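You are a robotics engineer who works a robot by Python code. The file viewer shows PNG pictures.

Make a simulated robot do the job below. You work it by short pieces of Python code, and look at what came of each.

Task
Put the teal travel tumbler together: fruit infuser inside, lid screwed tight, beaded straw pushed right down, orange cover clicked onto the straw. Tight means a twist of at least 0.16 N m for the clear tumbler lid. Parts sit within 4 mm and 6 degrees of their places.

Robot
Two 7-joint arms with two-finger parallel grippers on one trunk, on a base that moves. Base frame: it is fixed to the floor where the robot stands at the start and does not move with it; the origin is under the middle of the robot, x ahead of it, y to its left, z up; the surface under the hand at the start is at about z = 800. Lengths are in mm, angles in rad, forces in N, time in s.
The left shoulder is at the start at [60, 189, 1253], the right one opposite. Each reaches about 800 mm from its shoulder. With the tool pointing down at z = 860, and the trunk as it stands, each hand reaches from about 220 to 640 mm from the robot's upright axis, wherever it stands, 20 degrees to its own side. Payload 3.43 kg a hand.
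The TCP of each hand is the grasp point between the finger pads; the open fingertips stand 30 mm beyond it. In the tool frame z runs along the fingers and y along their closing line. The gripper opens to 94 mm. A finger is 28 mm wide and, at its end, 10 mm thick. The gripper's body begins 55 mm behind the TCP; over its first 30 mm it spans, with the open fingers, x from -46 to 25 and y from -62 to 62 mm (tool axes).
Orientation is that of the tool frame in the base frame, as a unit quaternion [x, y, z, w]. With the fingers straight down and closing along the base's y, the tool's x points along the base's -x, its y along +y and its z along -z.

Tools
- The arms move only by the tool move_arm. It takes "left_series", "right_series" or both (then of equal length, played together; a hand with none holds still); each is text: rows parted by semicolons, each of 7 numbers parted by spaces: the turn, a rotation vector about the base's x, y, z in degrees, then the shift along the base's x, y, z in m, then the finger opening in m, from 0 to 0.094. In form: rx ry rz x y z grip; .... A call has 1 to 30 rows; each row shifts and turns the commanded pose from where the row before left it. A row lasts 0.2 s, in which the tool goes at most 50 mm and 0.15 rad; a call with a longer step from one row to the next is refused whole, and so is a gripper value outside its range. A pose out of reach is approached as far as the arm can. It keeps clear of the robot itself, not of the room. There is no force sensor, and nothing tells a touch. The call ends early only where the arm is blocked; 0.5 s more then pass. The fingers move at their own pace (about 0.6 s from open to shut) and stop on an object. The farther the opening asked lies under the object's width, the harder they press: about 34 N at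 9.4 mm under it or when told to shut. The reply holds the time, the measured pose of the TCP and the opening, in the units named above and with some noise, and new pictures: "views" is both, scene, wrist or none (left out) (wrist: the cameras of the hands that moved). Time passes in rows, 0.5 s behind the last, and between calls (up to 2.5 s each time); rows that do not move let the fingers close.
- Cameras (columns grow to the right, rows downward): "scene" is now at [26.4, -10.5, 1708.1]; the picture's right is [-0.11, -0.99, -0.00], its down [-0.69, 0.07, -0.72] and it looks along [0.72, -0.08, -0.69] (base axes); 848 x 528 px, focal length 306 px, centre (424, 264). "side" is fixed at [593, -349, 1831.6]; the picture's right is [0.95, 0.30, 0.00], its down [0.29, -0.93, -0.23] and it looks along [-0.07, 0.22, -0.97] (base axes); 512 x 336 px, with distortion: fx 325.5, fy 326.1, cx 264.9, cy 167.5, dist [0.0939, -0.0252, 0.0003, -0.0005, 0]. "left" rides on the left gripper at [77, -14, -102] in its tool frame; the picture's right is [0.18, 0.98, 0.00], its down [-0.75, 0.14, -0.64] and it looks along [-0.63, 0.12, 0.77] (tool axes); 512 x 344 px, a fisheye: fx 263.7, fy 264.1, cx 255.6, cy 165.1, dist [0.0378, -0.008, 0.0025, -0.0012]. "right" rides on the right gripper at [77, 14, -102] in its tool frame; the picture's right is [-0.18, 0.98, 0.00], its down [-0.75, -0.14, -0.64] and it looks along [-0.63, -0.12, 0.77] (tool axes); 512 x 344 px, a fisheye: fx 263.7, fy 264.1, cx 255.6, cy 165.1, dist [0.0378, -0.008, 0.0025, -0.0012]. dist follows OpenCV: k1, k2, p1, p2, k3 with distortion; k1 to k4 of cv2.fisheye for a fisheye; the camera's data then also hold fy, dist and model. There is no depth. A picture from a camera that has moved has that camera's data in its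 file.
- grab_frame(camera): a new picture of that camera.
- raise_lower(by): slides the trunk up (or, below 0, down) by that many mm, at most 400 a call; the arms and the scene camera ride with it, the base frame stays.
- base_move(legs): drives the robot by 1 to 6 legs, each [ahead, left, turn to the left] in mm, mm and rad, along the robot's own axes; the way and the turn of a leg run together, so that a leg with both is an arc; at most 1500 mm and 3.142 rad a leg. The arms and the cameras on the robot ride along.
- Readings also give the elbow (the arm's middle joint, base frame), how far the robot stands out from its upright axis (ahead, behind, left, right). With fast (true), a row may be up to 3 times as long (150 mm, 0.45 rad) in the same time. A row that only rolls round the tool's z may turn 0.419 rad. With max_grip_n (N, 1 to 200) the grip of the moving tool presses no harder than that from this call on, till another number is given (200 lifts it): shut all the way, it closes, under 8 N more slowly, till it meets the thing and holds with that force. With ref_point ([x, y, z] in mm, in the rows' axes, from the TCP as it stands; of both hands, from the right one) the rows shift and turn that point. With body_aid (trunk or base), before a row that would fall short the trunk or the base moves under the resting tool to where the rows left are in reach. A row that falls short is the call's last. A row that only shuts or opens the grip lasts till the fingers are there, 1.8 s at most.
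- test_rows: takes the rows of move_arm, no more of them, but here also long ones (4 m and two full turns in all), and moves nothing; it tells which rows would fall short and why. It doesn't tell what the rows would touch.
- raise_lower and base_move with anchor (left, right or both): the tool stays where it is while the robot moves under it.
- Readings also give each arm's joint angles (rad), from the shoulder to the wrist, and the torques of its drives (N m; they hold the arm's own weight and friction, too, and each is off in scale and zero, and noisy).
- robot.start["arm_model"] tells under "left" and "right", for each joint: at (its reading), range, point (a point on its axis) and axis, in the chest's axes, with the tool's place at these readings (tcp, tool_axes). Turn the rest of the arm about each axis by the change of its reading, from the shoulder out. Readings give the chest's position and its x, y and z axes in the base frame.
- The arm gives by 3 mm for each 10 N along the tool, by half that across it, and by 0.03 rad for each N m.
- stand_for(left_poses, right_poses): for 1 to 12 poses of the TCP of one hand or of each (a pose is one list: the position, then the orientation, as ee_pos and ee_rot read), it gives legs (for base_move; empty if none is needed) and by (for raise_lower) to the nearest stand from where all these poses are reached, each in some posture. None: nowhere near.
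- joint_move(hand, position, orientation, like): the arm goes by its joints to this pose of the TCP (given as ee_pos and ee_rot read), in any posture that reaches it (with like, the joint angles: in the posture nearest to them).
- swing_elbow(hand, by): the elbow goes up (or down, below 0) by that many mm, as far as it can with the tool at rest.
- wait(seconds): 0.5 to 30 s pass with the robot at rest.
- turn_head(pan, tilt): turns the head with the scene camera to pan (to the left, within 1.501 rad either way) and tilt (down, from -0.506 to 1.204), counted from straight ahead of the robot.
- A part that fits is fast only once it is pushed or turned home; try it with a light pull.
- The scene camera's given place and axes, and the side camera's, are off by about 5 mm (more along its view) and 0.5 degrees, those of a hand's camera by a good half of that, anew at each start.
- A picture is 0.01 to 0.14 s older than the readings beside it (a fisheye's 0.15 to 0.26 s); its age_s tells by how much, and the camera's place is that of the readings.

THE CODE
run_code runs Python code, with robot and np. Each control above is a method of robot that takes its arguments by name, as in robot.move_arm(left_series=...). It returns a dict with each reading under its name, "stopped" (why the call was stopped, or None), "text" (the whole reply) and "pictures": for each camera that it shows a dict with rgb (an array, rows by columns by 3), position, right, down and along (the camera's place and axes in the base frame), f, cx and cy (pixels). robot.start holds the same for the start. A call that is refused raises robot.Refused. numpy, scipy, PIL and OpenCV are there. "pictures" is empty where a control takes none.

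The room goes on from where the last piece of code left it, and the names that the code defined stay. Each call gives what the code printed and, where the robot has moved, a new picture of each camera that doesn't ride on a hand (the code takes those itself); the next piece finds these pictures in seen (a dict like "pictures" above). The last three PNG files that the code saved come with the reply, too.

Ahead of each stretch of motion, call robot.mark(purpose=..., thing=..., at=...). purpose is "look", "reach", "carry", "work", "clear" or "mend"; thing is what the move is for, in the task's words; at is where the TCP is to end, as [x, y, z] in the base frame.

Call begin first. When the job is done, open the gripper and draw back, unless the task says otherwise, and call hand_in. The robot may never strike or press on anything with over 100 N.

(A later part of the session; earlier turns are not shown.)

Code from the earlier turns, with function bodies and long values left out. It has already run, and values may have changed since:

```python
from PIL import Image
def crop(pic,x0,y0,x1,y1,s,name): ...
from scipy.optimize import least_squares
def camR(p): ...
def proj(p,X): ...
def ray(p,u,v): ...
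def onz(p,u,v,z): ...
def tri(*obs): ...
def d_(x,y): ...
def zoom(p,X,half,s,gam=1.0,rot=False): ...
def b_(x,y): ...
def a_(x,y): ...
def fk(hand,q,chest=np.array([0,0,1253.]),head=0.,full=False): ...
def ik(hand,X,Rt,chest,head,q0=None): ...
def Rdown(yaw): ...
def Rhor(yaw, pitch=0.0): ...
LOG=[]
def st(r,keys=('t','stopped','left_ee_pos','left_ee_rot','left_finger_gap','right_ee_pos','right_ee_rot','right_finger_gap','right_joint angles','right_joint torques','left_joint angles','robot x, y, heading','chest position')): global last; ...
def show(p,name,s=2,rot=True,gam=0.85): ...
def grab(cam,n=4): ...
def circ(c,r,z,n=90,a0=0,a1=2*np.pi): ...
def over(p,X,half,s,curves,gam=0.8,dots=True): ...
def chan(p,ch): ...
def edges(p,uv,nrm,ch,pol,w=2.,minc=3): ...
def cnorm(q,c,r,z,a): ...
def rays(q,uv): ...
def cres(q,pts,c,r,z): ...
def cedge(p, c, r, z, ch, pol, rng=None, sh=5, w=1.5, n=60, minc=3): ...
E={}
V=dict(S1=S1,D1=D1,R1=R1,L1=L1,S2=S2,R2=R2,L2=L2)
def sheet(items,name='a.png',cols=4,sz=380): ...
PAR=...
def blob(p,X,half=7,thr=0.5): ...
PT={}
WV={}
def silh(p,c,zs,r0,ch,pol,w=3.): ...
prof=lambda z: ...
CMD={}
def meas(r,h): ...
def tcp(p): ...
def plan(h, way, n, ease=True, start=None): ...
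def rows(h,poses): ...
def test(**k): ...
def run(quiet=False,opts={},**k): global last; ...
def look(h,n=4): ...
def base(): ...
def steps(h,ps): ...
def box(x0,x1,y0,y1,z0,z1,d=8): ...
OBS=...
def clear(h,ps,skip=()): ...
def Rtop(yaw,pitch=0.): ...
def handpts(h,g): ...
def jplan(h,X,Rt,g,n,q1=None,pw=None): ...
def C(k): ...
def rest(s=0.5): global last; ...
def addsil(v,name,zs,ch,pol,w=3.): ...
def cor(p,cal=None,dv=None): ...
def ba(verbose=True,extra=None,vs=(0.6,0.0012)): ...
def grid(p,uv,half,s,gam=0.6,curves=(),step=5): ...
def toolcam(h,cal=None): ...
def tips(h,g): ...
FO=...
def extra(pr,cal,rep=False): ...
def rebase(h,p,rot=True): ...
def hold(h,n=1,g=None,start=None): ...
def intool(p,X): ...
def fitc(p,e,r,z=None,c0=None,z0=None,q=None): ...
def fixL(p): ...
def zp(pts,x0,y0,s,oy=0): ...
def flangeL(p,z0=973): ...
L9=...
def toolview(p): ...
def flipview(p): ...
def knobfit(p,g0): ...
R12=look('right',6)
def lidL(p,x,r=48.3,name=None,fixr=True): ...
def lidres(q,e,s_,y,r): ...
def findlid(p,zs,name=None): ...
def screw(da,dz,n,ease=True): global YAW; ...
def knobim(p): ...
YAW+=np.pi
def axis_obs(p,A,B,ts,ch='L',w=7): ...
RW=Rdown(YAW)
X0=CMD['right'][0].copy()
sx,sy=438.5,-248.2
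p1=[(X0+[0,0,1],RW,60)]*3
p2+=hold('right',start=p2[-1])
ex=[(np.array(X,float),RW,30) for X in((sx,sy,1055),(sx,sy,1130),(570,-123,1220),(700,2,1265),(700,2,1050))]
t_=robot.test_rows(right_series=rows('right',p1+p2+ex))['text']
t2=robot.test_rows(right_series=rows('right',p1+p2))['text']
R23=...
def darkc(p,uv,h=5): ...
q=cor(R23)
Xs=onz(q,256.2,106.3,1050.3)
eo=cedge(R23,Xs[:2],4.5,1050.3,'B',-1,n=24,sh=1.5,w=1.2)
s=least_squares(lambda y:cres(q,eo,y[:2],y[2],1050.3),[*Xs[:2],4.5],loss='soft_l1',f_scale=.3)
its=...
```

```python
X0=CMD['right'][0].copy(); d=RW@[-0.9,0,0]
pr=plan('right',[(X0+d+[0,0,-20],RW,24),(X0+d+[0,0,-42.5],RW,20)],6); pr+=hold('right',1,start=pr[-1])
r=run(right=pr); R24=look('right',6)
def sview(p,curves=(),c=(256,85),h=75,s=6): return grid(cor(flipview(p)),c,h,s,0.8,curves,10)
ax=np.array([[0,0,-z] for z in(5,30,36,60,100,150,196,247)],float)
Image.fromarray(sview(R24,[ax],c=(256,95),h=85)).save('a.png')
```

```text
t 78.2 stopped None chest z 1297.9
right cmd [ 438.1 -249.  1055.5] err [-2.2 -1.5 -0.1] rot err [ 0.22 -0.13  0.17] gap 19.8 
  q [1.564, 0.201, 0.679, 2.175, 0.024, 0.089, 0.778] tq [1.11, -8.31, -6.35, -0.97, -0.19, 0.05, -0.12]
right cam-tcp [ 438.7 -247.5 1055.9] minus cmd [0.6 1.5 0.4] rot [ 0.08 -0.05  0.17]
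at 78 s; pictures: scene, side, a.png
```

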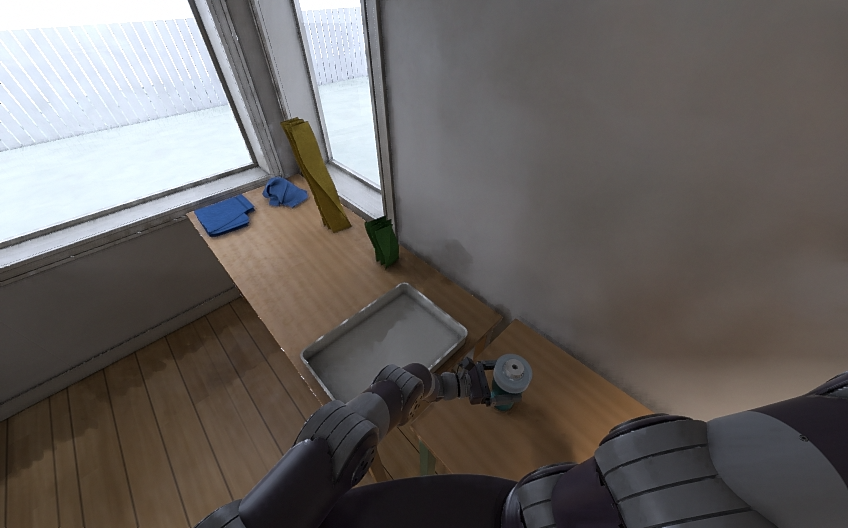

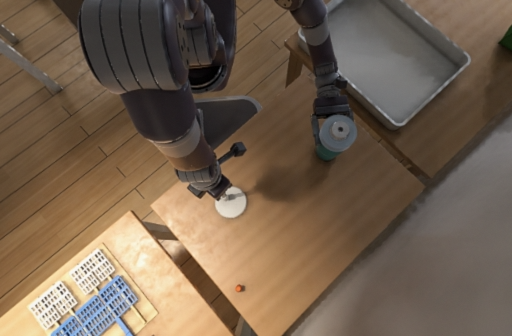

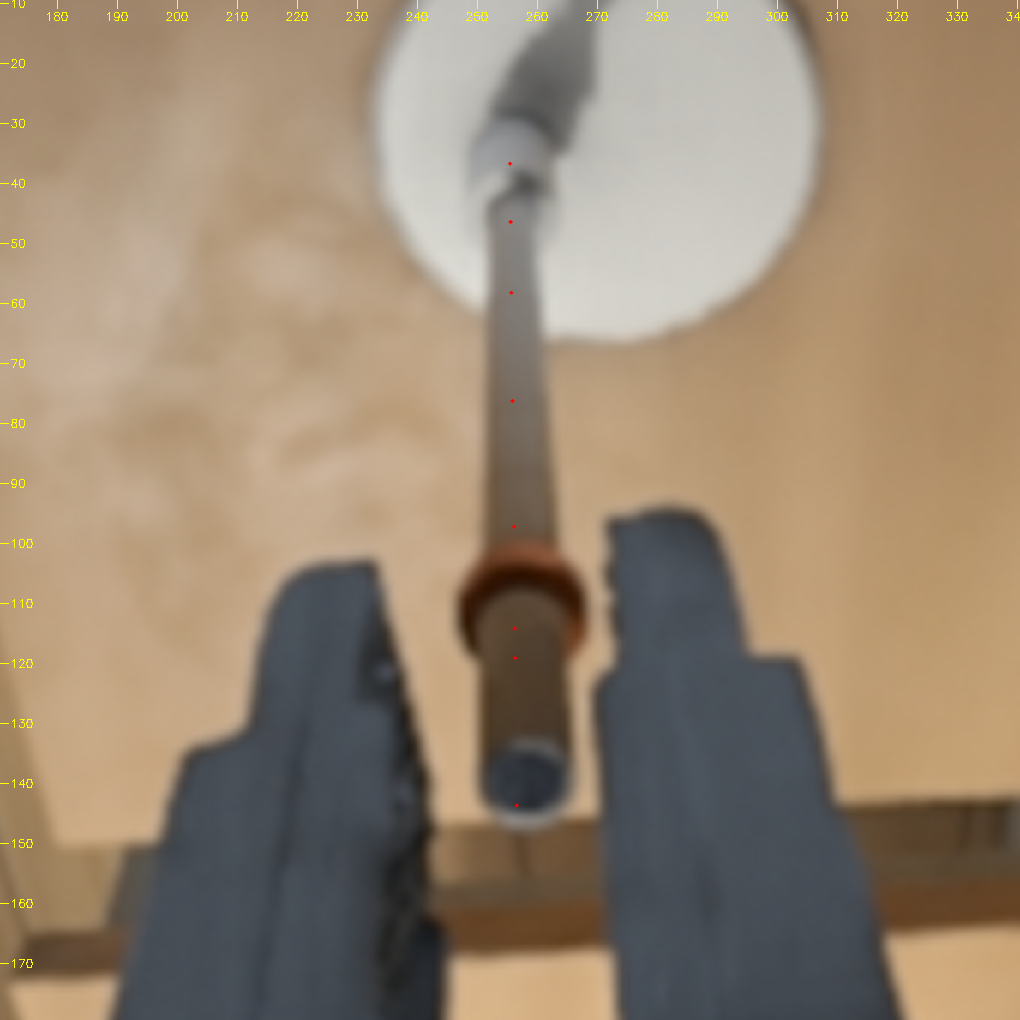

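```python
X0=CMD['right'][0]+RW@[1.5,0.7,0]
r=run(right=[(X0,RW,0)]*4,opts=dict(max_grip_n=25)); R25=look('right',6); L25=grab('left',6)
robot.mark(purpose='carry',thing='beaded straw',at=[700,2,1258])
pr=plan('right',[(X0+[0,0,72],RW,0)],7); pr+=hold('right',start=pr[-1])
if r['right_finger_gap']>4:
    r=run(right=pr); R26=look('right',8); L26=look('left',8); D26=grab('side')
    Image.fromarray(np.hstack([sview(R25,[ax],c=(256,95),h=85,s=5),sview(R26,[ax],c=(256,95),h=85,s=5)])).save('a.png')
    Image.fromarray(np.hstack([grid(L25,(472,150),40,10,0.8),grid(L26,(472,150),40,10,0.8)])).save('b.png')
```

```text
t 79.1 stopped None chest z 1297.9
right cmd [ 439.4 -247.9 1055.5] err [-2.1 -1.6  0.2] rot err [0.19 0.13 0.01] gap 7.7 
  q [1.557, 0.201, 0.677, 2.178, 0.005, 0.091, 0.806] tq [0.49, -8.03, -6.05, -1.22, -0.07, -0.07, -0.2]
right cam-tcp [ 438.3 -247.1 1056.5] minus cmd [-1.1  0.8  1. ] rot [0.29 0.06 0.15]
t 81.2 stopped None chest z 1299.7
right cmd [ 439.4 -247.9 1127.5] err [-0.3 -0.8  2.4] rot err [0.19 0.13 0.01] gap 7.6 
  q [1.553, 0.026, 0.496, 2.288, 0.002, 0.335, 0.813] tq [0.6, -6.29, -6.07, -2.25, -0.2, -0.16, -0.17]
right cam-tcp [ 439.9 -247.2 1128.5] minus cmd [0.5 0.7 1. ] rot [ 0.36 -0.    0.15]
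left cam-tcp [696.6  12.5 926.6] minus cmd [ 0.6  1.  -0.4] rot [ 0.37 -0.17 -0.2 ]
at 81 s; pictures: scene, side, a.png, b.png
```

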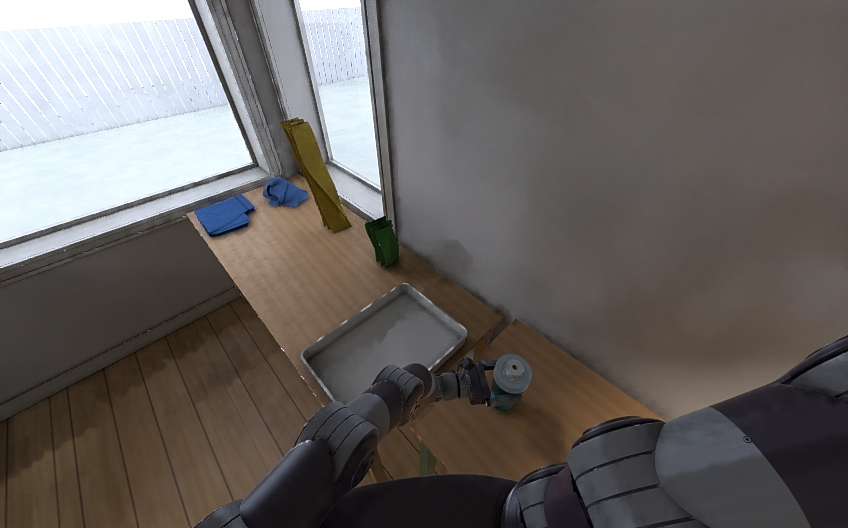

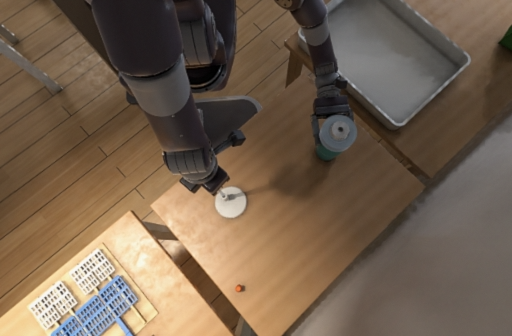

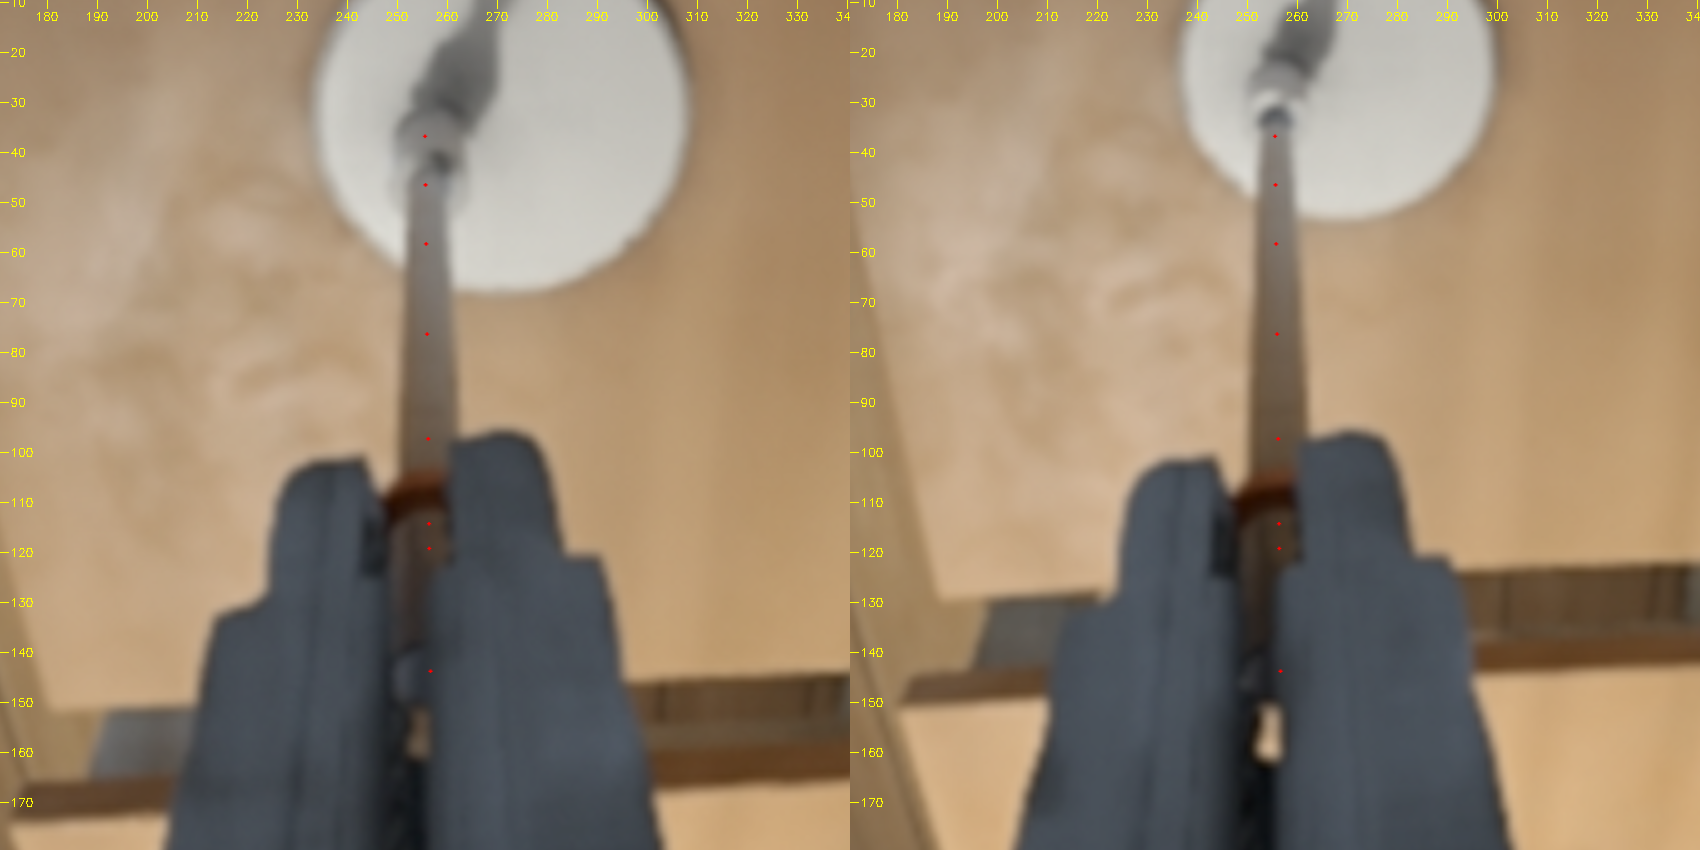

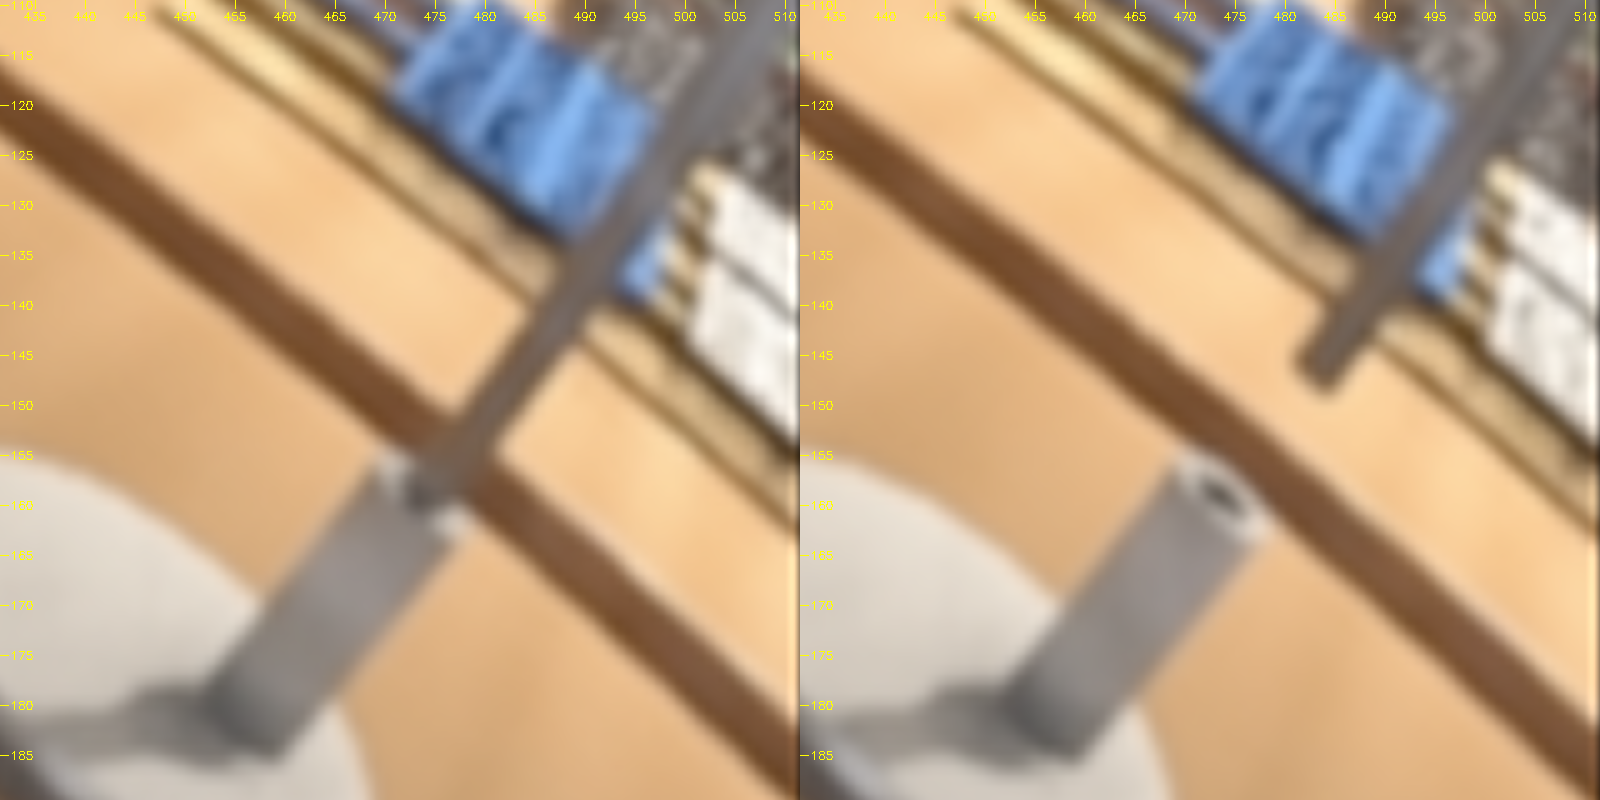

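```python
ql=cor(L26)
def zat(q,uv,xy):
    o,d=ray(q,*uv); t=((np.array(xy)-o[:2])@d[:2])/(d[:2]@d[:2]); return o+t*d
a=zat(ql,(473.3,159),(439,-247.5)); b=zat(ql,(482.4,147.3),(439,-247.5)); print(a,b,'tip above sleeve',b[2]-a[2])
TIPZ=(1055.5+72+0.7)-(PAR['slv_z']+b[2]-a[2]); print('tip below TCP',TIPZ)
X0=CMD['right'][0].copy(); cx,cy=700.6,1.6
pr=plan('right',[((520,-170,1225),RW,0),((640,-56,1276),RW,0),((cx,cy,1267),RW,0)],18); pr+=hold('right',2,start=pr[-1]); steps('right',pr)
for X,_,g in pr[8:]: print(X.round(),'tip z %.0f, from cup axis %.0f'%(X[2]-TIPZ,np.hypot(X[0]-cx,X[1]-cy)))
t_=robot.test_rows(right_series=rows('right',pr))['text']; print(t_)
if 'every row is in reach' in t_:
    r=run(right=pr); R27=look('right',10); L27=look('left',4); S27=grab('scene',6)
    Image.fromarray(sview(R27,[ax],c=(256,45),h=45,s=12)).save('a.png'); show(R27,'b.png')
```

```text
[ 439.8  -248.03  859.27] [ 439.45 -247.8   882.96] tip above sleeve 23.693082903296954
tip below TCP 244.08641630541808
max step 27.2 0.000
[ 555. -136. 1247.] tip z 1003, from cup axis 200
[ 574. -119. 1257.] tip z 1013, from cup axis 175
[ 592. -101. 1266.] tip z 1022, from cup axis 149
[ 611.  -83. 1272.] tip z 1028, from cup axis 123
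[ 630.  -65. 1276.] tip z 1031, from cup axis 97
[ 649.  -47. 1276.] tip z 1032, from cup axis 71
[ 668.  -30. 1274.] tip z 1030, from cup axis 45
[ 684.  -14. 1271.] tip z 1027, from cup axis 23
[ 695.   -4. 1269.] tip z 1025, from cup axis 8
[ 701.    2. 1267.] tip z 1023, from cup axis 0
[ 701.    2. 1267.] tip z 1023, from cup axis 0
[ 701.    2. 1267.] tip z 1023, from cup axis 0
right hand would fall short: row 16 (row 16: joint 6 at its end (1 is at the shoulder); short by 12.0 mm and 0.0 rad; the last pose is in reach with the trunk moved by 50.0 mm; with body_aid the robot looks for a place from which the rows are in reach)
at 81 s; pictures: scene, side
```

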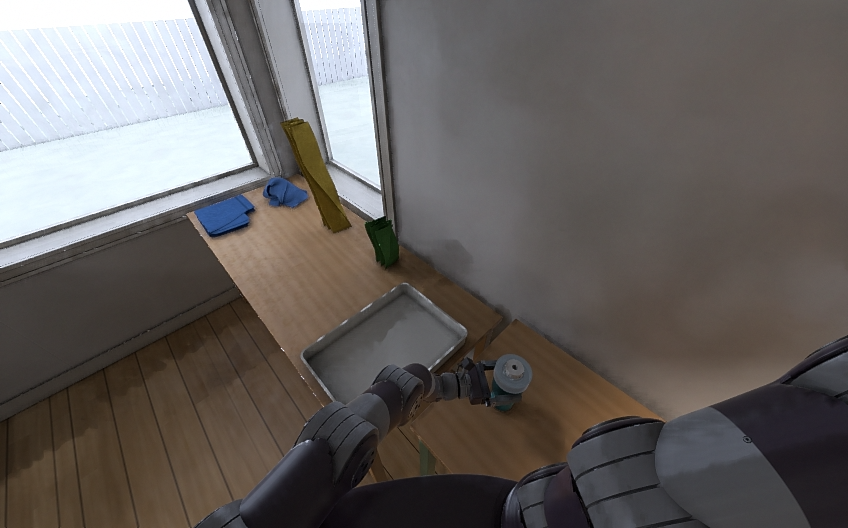

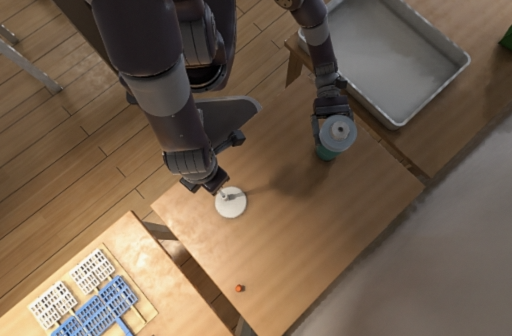

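```python
ch,hd=base()
for z in(1250,1255,1260): print(z,ik('right',np.array([cx,cy,z]),RW,ch,hd,[0.3,0.25,0.0,2.0,0,0.9,2.08]))
for zt in(1260,1257,1254):
    pr=plan('right',[((520,-170,1215),RW,0),((640,-56,zt+2),RW,0),((cx,cy,zt),RW,0)],18); pr+=hold('right',2,start=pr[-1])
    print(zt,robot.test_rows(right_series=rows('right',pr))['text'])
```

```text
1250 (array([ 0.29,  0.3 , -0.01,  1.95,  0.  ,  0.91,  2.07]), 0.0)
1255 (array([ 0.29,  0.29, -0.01,  1.94,  0.  ,  0.92,  2.07]), 0.0)
1260 (array([ 0.29,  0.29, -0.02,  1.93,  0.  ,  0.94,  2.07]), 0.0)
1260 every row is in reach
1257 every row is in reach
1254 every row is in reach
at 81 s; pictures: scene, side
```

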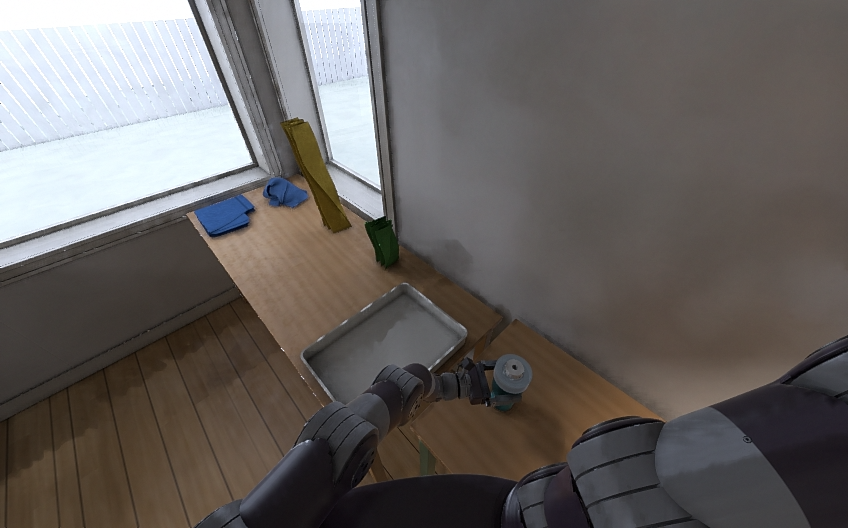

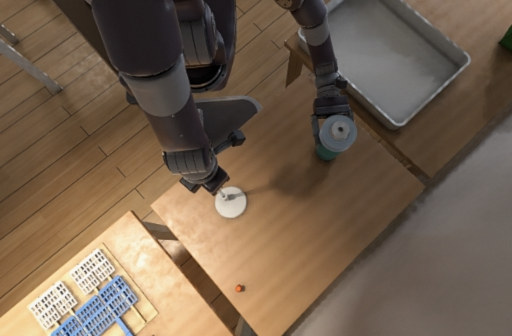

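```python
pr=plan('right',[((520,-170,1215),RW,0),((640,-56,1262),RW,0),((cx,cy,1260),RW,0)],18); pr+=hold('right',2,start=pr[-1])
r=run(right=pr); R27=look('right',10); L27=look('left',4); S27=grab('scene',6)
Image.fromarray(sview(R27,[ax],c=(256,45),h=45,s=12)).save('a.png'); show(R27,'b.png')
```

```text
t 85.2 stopped None chest z 1294.4
right cmd [ 700.6    1.6 1260. ] err [ 1.7 -1.9  0.5] rot err [-0.1  -0.06  0.1 ] gap 7.6 
  q [0.297, 0.159, 0.192, 1.812, -0.002, 0.979, 2.073] tq [1.1, -9.65, -7.36, -4.29, -0.07, -0.14, -0.18]
right cam-tcp [ 702.4    2.5 1259.9] minus cmd [ 1.8  0.9 -0.1] rot [-0.06  0.1   0.04]
left cam-tcp [696.7  12.6 926.6] minus cmd [ 0.7  1.1 -0.4] rot [ 0.39 -0.09 -0.19]
at 85 s; pictures: scene, side, a.png, b.png
```

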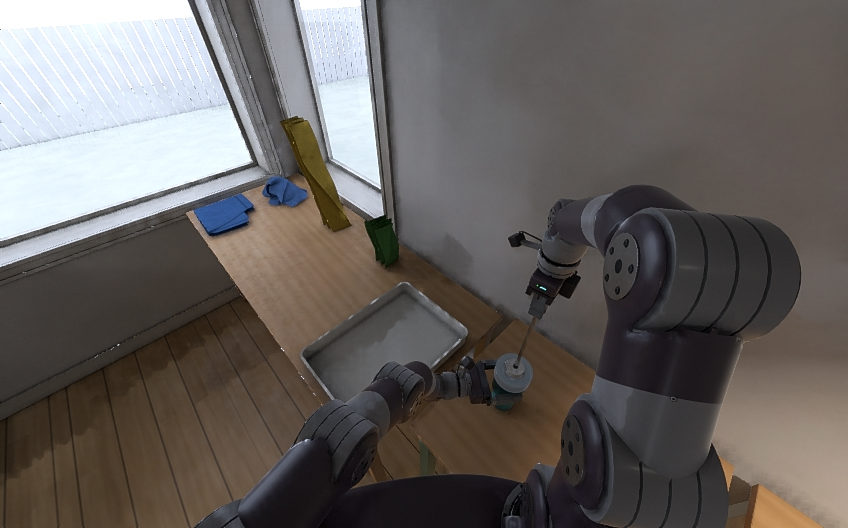

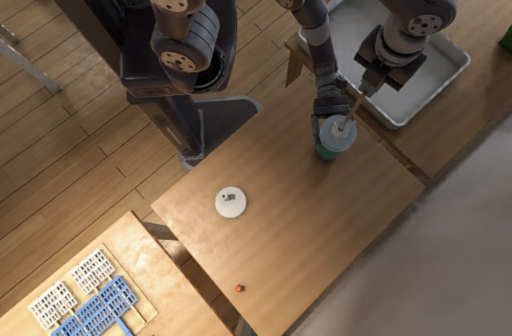

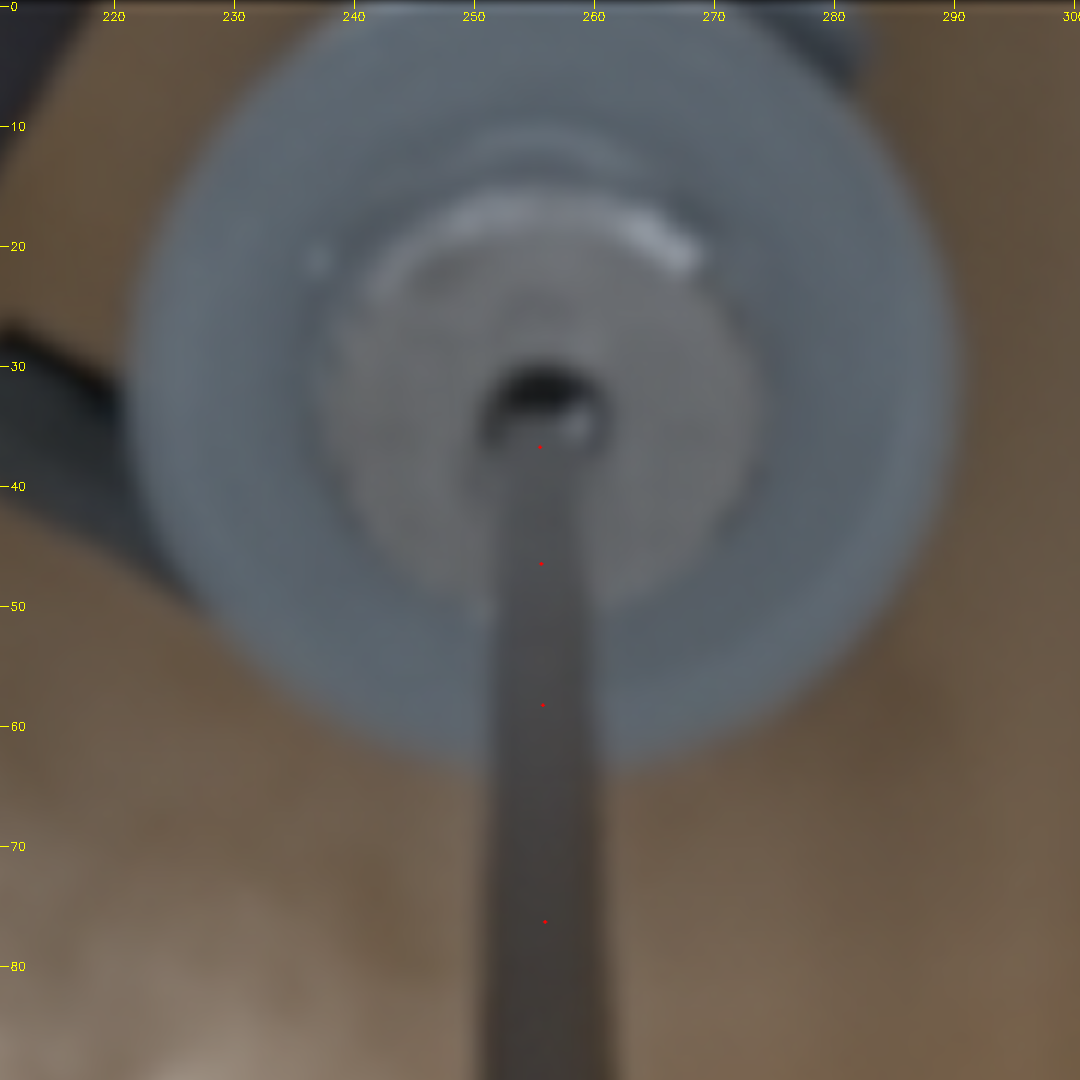

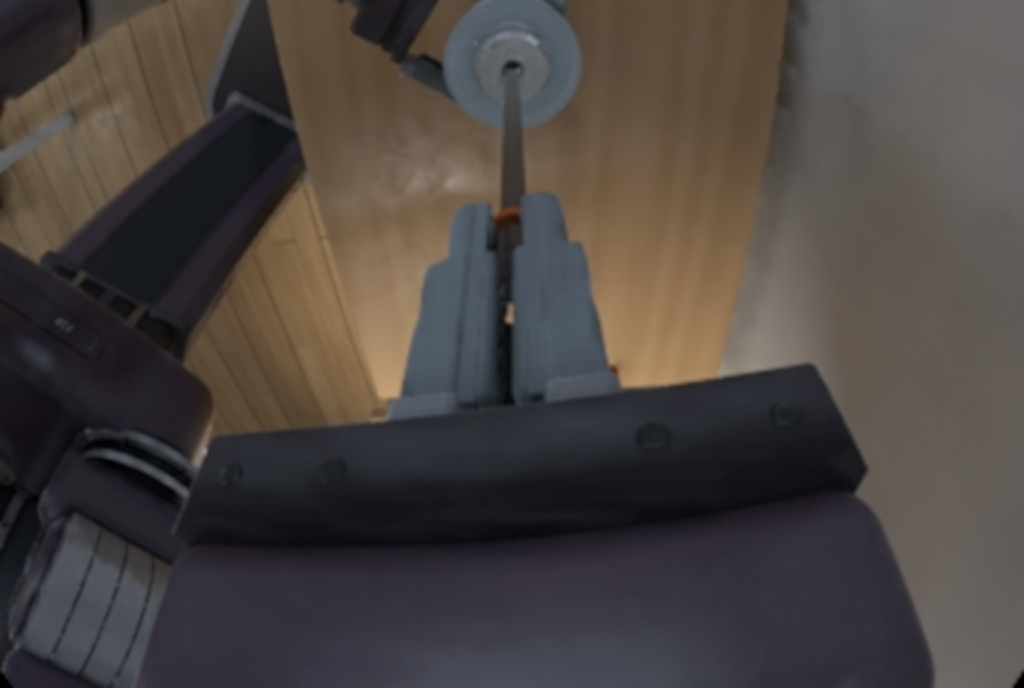

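```python
f=flipview(R27); q=cor(f); zk=-(1260-1002.7)
eh=cedge(f,(0,0),7,zk,'L',1,rng=(-110,110),n=24,sh=2,w=1.2); s=least_squares(lambda y:cres(q,eh,y[:2],y[2],zk),[0,0,7],loss='soft_l1',f_scale=.3); print('hole in hand frame',s.x)
el=cedge(f,(0,0),48.3,zk-16.5,'BR',-1,rng=(70,290),n=60,sh=3); print('lid top',fitc(f,el,48.3,zk-16.5,(0,0)),fitc(f,el,48.3,None,(0,0),zk-16))
ek=cedge(f,(0,0),23,zk,'R',-1,rng=(80,280),n=40,sh=2,minc=1); print('knob',fitc(f,ek,23.1,zk,(0,0)))
et,ok=edges(f,np.array([[255.0,33.5],[255.6,33.5],[256.2,33.6]]),np.array([[0,-1.]]*3),'L',-1,1.5); print('tip edge',et)
print('tip centre',onz(q,*et.mean(0),-245)+[4,0,0])
for v in(45,55,70,85,95):
    u0=255.7; e1,_=edges(f,np.array([[u0-3-(v-36)*.045,v]]),np.array([[-1.,0]]),'R',1,2); e2,_=edges(f,np.array([[u0+3+(v-36)*.055,v]]),np.array([[1.,0]]),'R',1,2)
    o,d=ray(q,(e1[0,0]+e2[0,0])/2,v); X=o+d*(0-o[0])/d[0]; print(v,X.round(1),'width %.1f'%((e2[0,0]-e1[0,0])*np.linalg.norm(X-o)/264))
qs=cor(S27); Image.fromarray(np.hstack([grid(qs,proj(qs,(700.5,2,1012))[0],16,22,0.8),over(q,(0,0,zk),22,16,[eh,ek,el,et])])).save('a.png')
```

```text
hole in hand frame [0.54 0.71 7.62]
lid top (array([-0.48,  0.56]), 0.15375620207452842) (array([  -1.07,    0.64, -272.11]), 0.12499123223993336)
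knob (array([-0.12,  0.4 ]), 0.36721994313271294)
tip edge [[255.   34. ]
 [255.6  34. ]
 [256.2  34. ]]
tip centre [  -0.13    0.87 -245.  ]
45 [   0.    -0.3 -203.1] width 9.1
55 [   0.    -0.1 -161.5] width 8.9
70 [   0.     0.  -115.4] width 8.7
85 [  0.    0.1 -81.6] width 9.0
95 [  0.    0.1 -63.7] width 8.5
at 85 s; pictures: a.png
```

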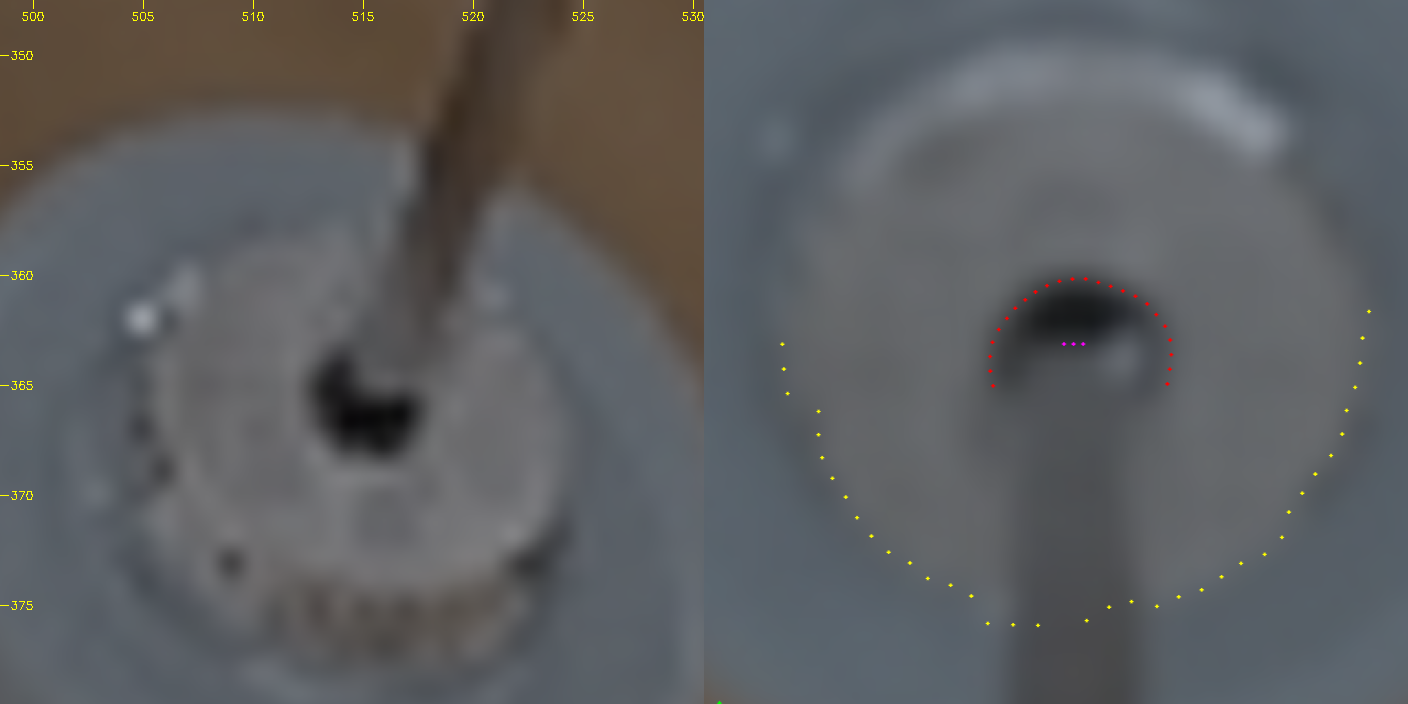

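```python
X0=CMD['right'][0]+RW@[0,0.7,0]
robot.mark(purpose='work',thing='beaded straw',at=[700,2,1045])
pr=[(X0+[0,0,-z],RW,0) for z in(3,7,11,15,19,24,30,36,36)]
r=run(right=pr); R28=look('right',6); L28=fixL(look('left',6))
def lidhand(p,z):
    f=flipview(p); zk=-(z-1002.7); el=cedge(f,(0,0),48.3,zk-16.5,'BR',-1,rng=(70,290),n=60,sh=4); a=fitc(f,el,48.3,None,(0,0),zk-16); print('lid top in hand frame',fitc(f,el,48.3,zk-16.5,(0,0))[0],'free z',a[0],'expected z',zk-16.5)
lidhand(R28,CMD['right'][0][2])
Image.fromarray(sview(R28,[ax],c=(256,85),h=80,s=7)).save('a.png'); show(L28,'b.png')
```

```text
t 87.1 stopped None chest z 1294.4
right cmd [ 701.2    1.3 1224. ] err [-1.4 -1.5 -0.1] rot err [-0.1  -0.06  0.1 ] gap 7.6 
  q [0.295, 0.187, 0.246, 1.847, -0.002, 0.862, 2.073] tq [0.71, -9.91, -7.88, -3.79, -0.1, -0.12, -0.22]
right cam-tcp [ 701.2    2.  1223.8] minus cmd [-0.1  0.7 -0.2] rot [-0.11  0.13 -0.01]
left cam-tcp [696.7  12.7 926.5] minus cmd [ 0.7  1.2 -0.5] rot [ 0.39 -0.06 -0.21]
lid top in hand frame [-0.64  0.52] free z [   0.36    0.44 -240.34] expected z -237.79999999999995
at 87 s; pictures: scene, side, a.png, b.png
```

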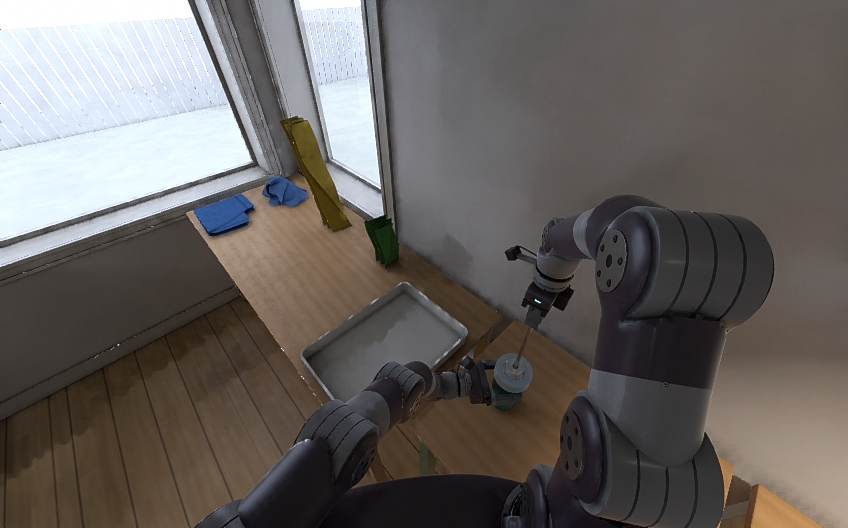

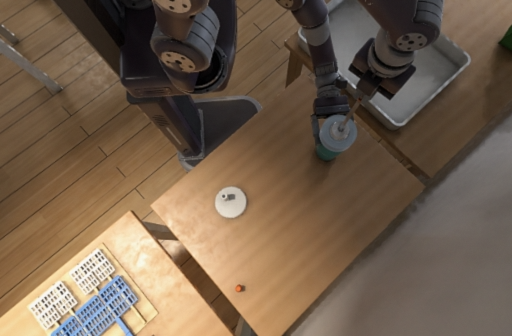

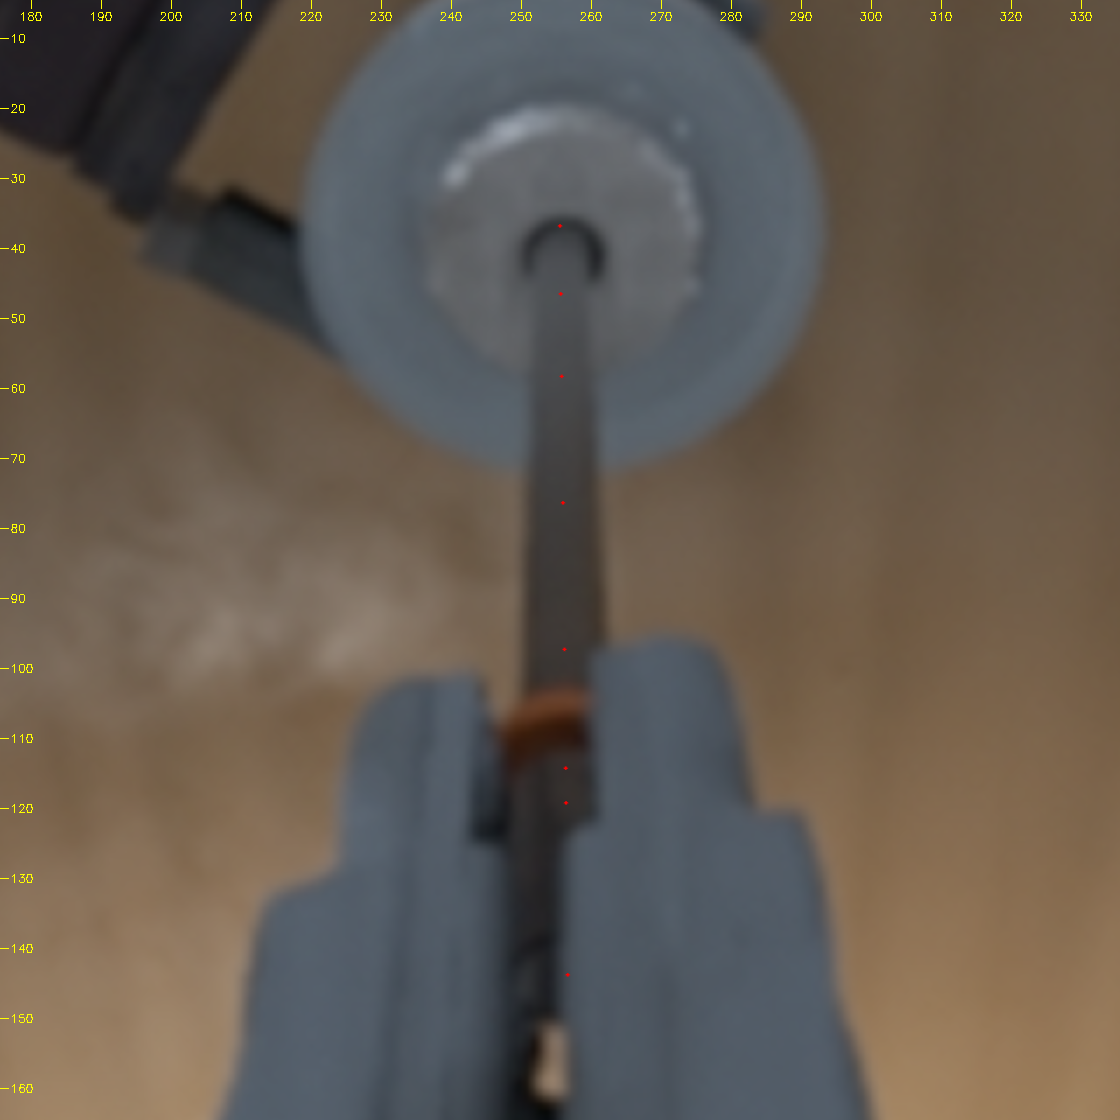

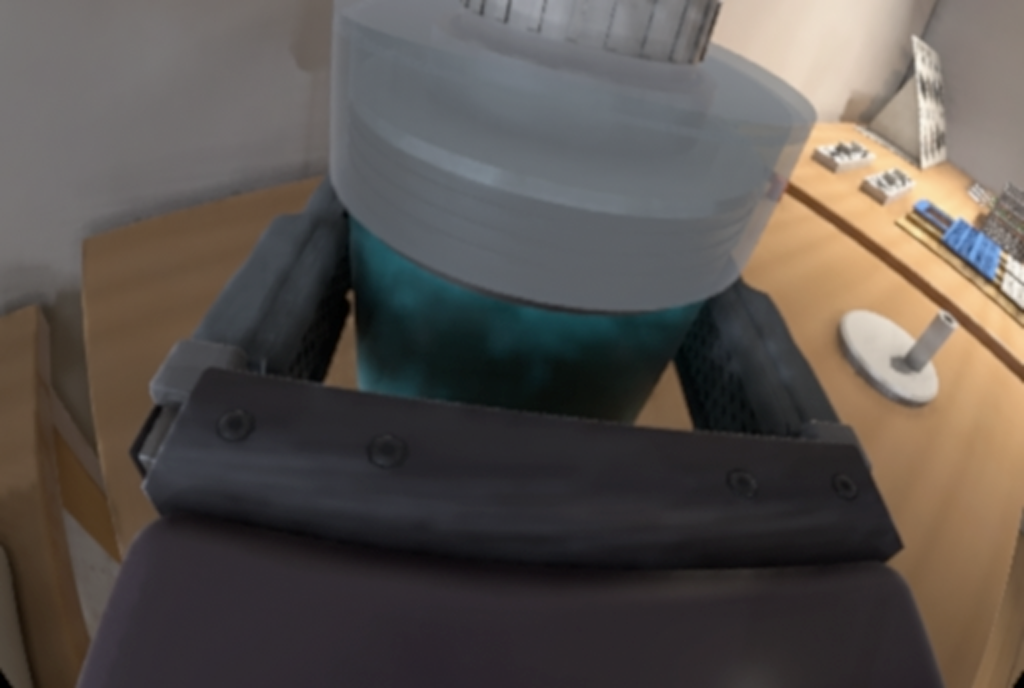

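```python
X0=CMD['right'][0]+RW@[0.2,0.4,0]
pr=[(np.r_[X0[:2],z],RW,0) for z in(1216,1202,1186,1170,1156,1146,1140,1135,1131,1127,1124,1124)]
r=run(right=pr); R29=look('right',6); lidhand(R29,CMD['right'][0][2])
Image.fromarray(sview(R29,[ax],c=(256,85),h=80,s=7)).save('a.png')
```

```text
t 89.6 stopped None chest z 1294.4
right cmd [ 701.7    1.3 1124. ] err [-1.5 -1.6 -0.1] rot err [-0.03 -0.16  0.1 ] gap 7.6 
  q [0.295, 0.332, 0.389, 1.861, -0.003, 0.557, 2.075] tq [0.69, -11.19, -8.49, -3.18, -0.09, -0.11, -0.2]
right cam-tcp [ 701.7    1.9 1123.7] minus cmd [-0.   0.5 -0.3] rot [-0.02  0.08  0.07]
lid top in hand frame [ 0.59 -0.06] free z [   1.09   -0.12 -138.69] expected z -137.79999999999995
at 90 s; pictures: scene, side, a.png
```

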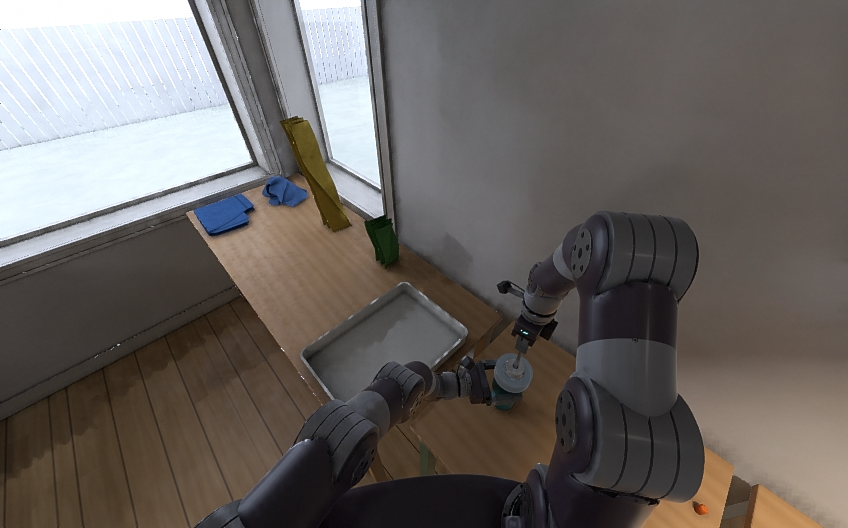

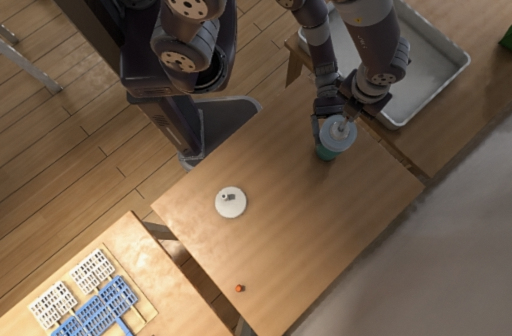

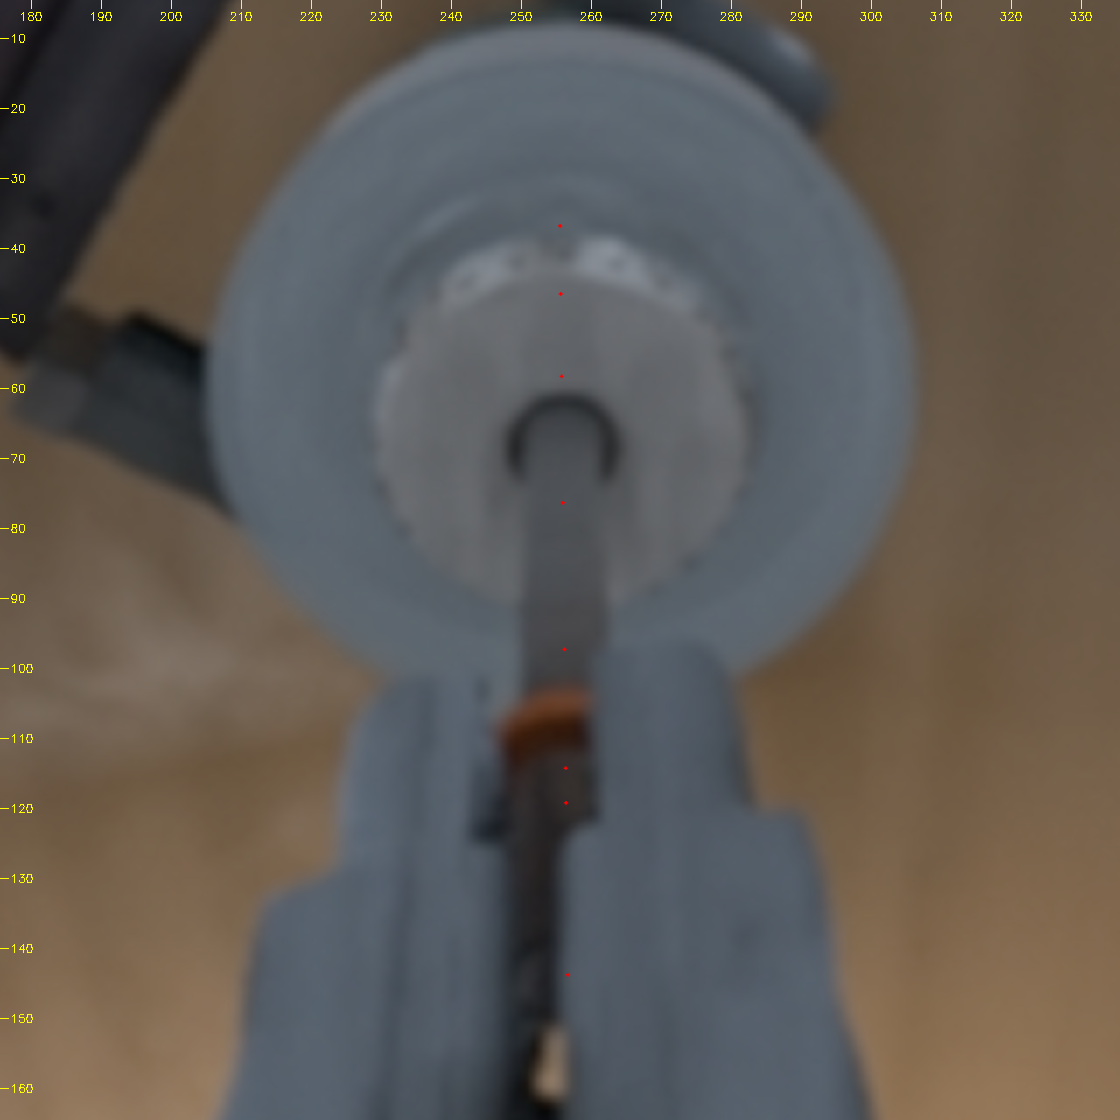

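```python
X0=CMD['right'][0]+RW@[-0.6,0,0]
def fz(r,q=None):
    # vertical force on the hand (N, up positive) from joints 2 to 4, against a gravity model fitted on free poses
    return float(np.linalg.lstsq(lever(r)[:,None],(np.array(r['right_joint torques'])[1:4]-grav(r)),rcond=None)[0][0])
def geom(r):
    X,Rt,pts=fk('right',r['right_joint angles'],full=True); return X,pts
def lever(r):
    X,pts=geom(r); return np.array([np.linalg.norm((X-pts[i])[:2])/1000 for i in(1,2,3)])
def feats(r):
    X,pts=geom(r); rr=[np.linalg.norm((p-pts[1])[:2])/1000*np.sign((p-pts[1])[:2]@(X-pts[1])[:2]) for p in(pts[2],pts[3],X)]; return np.array([rr[0],rr[1]-rr[0],rr[2]-rr[1]])
free=[l for l in LOG if l['t']<36.5 and abs(l['t']-22.8)>.2 or l['t']>76]
F=np.array([feats(l) for l in free]); T=np.array([l['right_joint torques'][1:4] for l in free])
GW=[np.linalg.lstsq(np.c_[F[:,i:],np.ones(len(F))],T[:,i],rcond=None)[0] for i in range(3)]
def grav(r): f=feats(r); return np.array([np.r_[f[i:],1]@GW[i] for i in range(3)])
print('free',np.round([fz(l) for l in free],1)); print('lid contact',[round(fz(l),1) for l in LOG if 37<l['t']<48])
pr=[(np.r_[X0[:2],z],RW,0) for z in(1116,1103,1090,1078,1068,1062,1058,1058)]
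r=run(right=pr); print('force %.1f'%fz(r))
for z in(1054,1050,1046,1042,1038):
    if fz(r)>7: break
    r=run(right=[(np.r_[X0[:2],z],RW,0)]*2); print('force %.1f'%fz(r))
R30=look('right',6); L30=fixL(look('left',6))
Image.fromarray(sview(R30,[ax],c=(256,100),h=70,s=8)).save('a.png'); show(L30,'b.png')
```

```text
free [-0.9  0.6  1.2 -0.5 -0.4  1.   0.4 -0.8  0.4 -0.2 -0.2 -0.3 -0.9  0.  -0.4  0.6  1.3  0.3  0.  -1. ]
lid contact [9.9, 3.6, 3.2, 4.6, 9.0, 4.5]
t 91.3 stopped None chest z 1294.4
right cmd [ 701.5    0.8 1058. ] err [-1.2 -0.6  0.6] rot err [-0.1  -0.06  0.1 ] gap 7.6 
  q [0.297, 0.469, 0.469, 1.81, -0.003, 0.391, 2.075] tq [0.48, -12.33, -7.99, -2.66, -0.11, -0.12, -0.19]
force -1.1
t 91.9 stopped None chest z 1294.4
right cmd [ 701.5    0.8 1054. ] err [-0.2 -0.1  1.2] rot err [-0.1  -0.06  0.1 ] gap 7.6 
  q [0.295, 0.478, 0.475, 1.805, -0.005, 0.382, 2.077] tq [0.2, -11.7, -7.96, -2.58, -0.06, -0.23, -0.14]
force 0.0
t 92.5 stopped None chest z 1294.4
right cmd [ 701.5    0.8 1050. ] err [ 0.  -0.5  1.5] rot err [-0.03 -0.16  0.1 ] gap 7.6 
  q [0.297, 0.485, 0.478, 1.803, -0.005, 0.372, 2.077] tq [0.36, -11.27, -7.8, -2.56, -0.1, -0.05, -0.15]
force 0.9
t 93.0 stopped None chest z 1294.6
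right cmd [ 701.5    0.8 1046. ] err [-0.7  0.3  3.9] rot err [-0.03 -0.16  0.1 ] gap 7.6 
  q [0.297, 0.49, 0.48, 1.798, -0.005, 0.37, 2.079] tq [0.29, -8.43, -6.19, -1.89, 0.0, -0.2, -0.17]
force 7.9
right cam-tcp [ 701.6    1.7 1049.5] minus cmd [0.2 0.9 3.5] rot [-0.13 -0.02  0.06]
left cam-tcp [696.6  12.8 926.5] minus cmd [ 0.6  1.3 -0.5] rot [ 0.38 -0.11 -0.19]
at 93 s; pictures: scene, side, a.png, b.png
```

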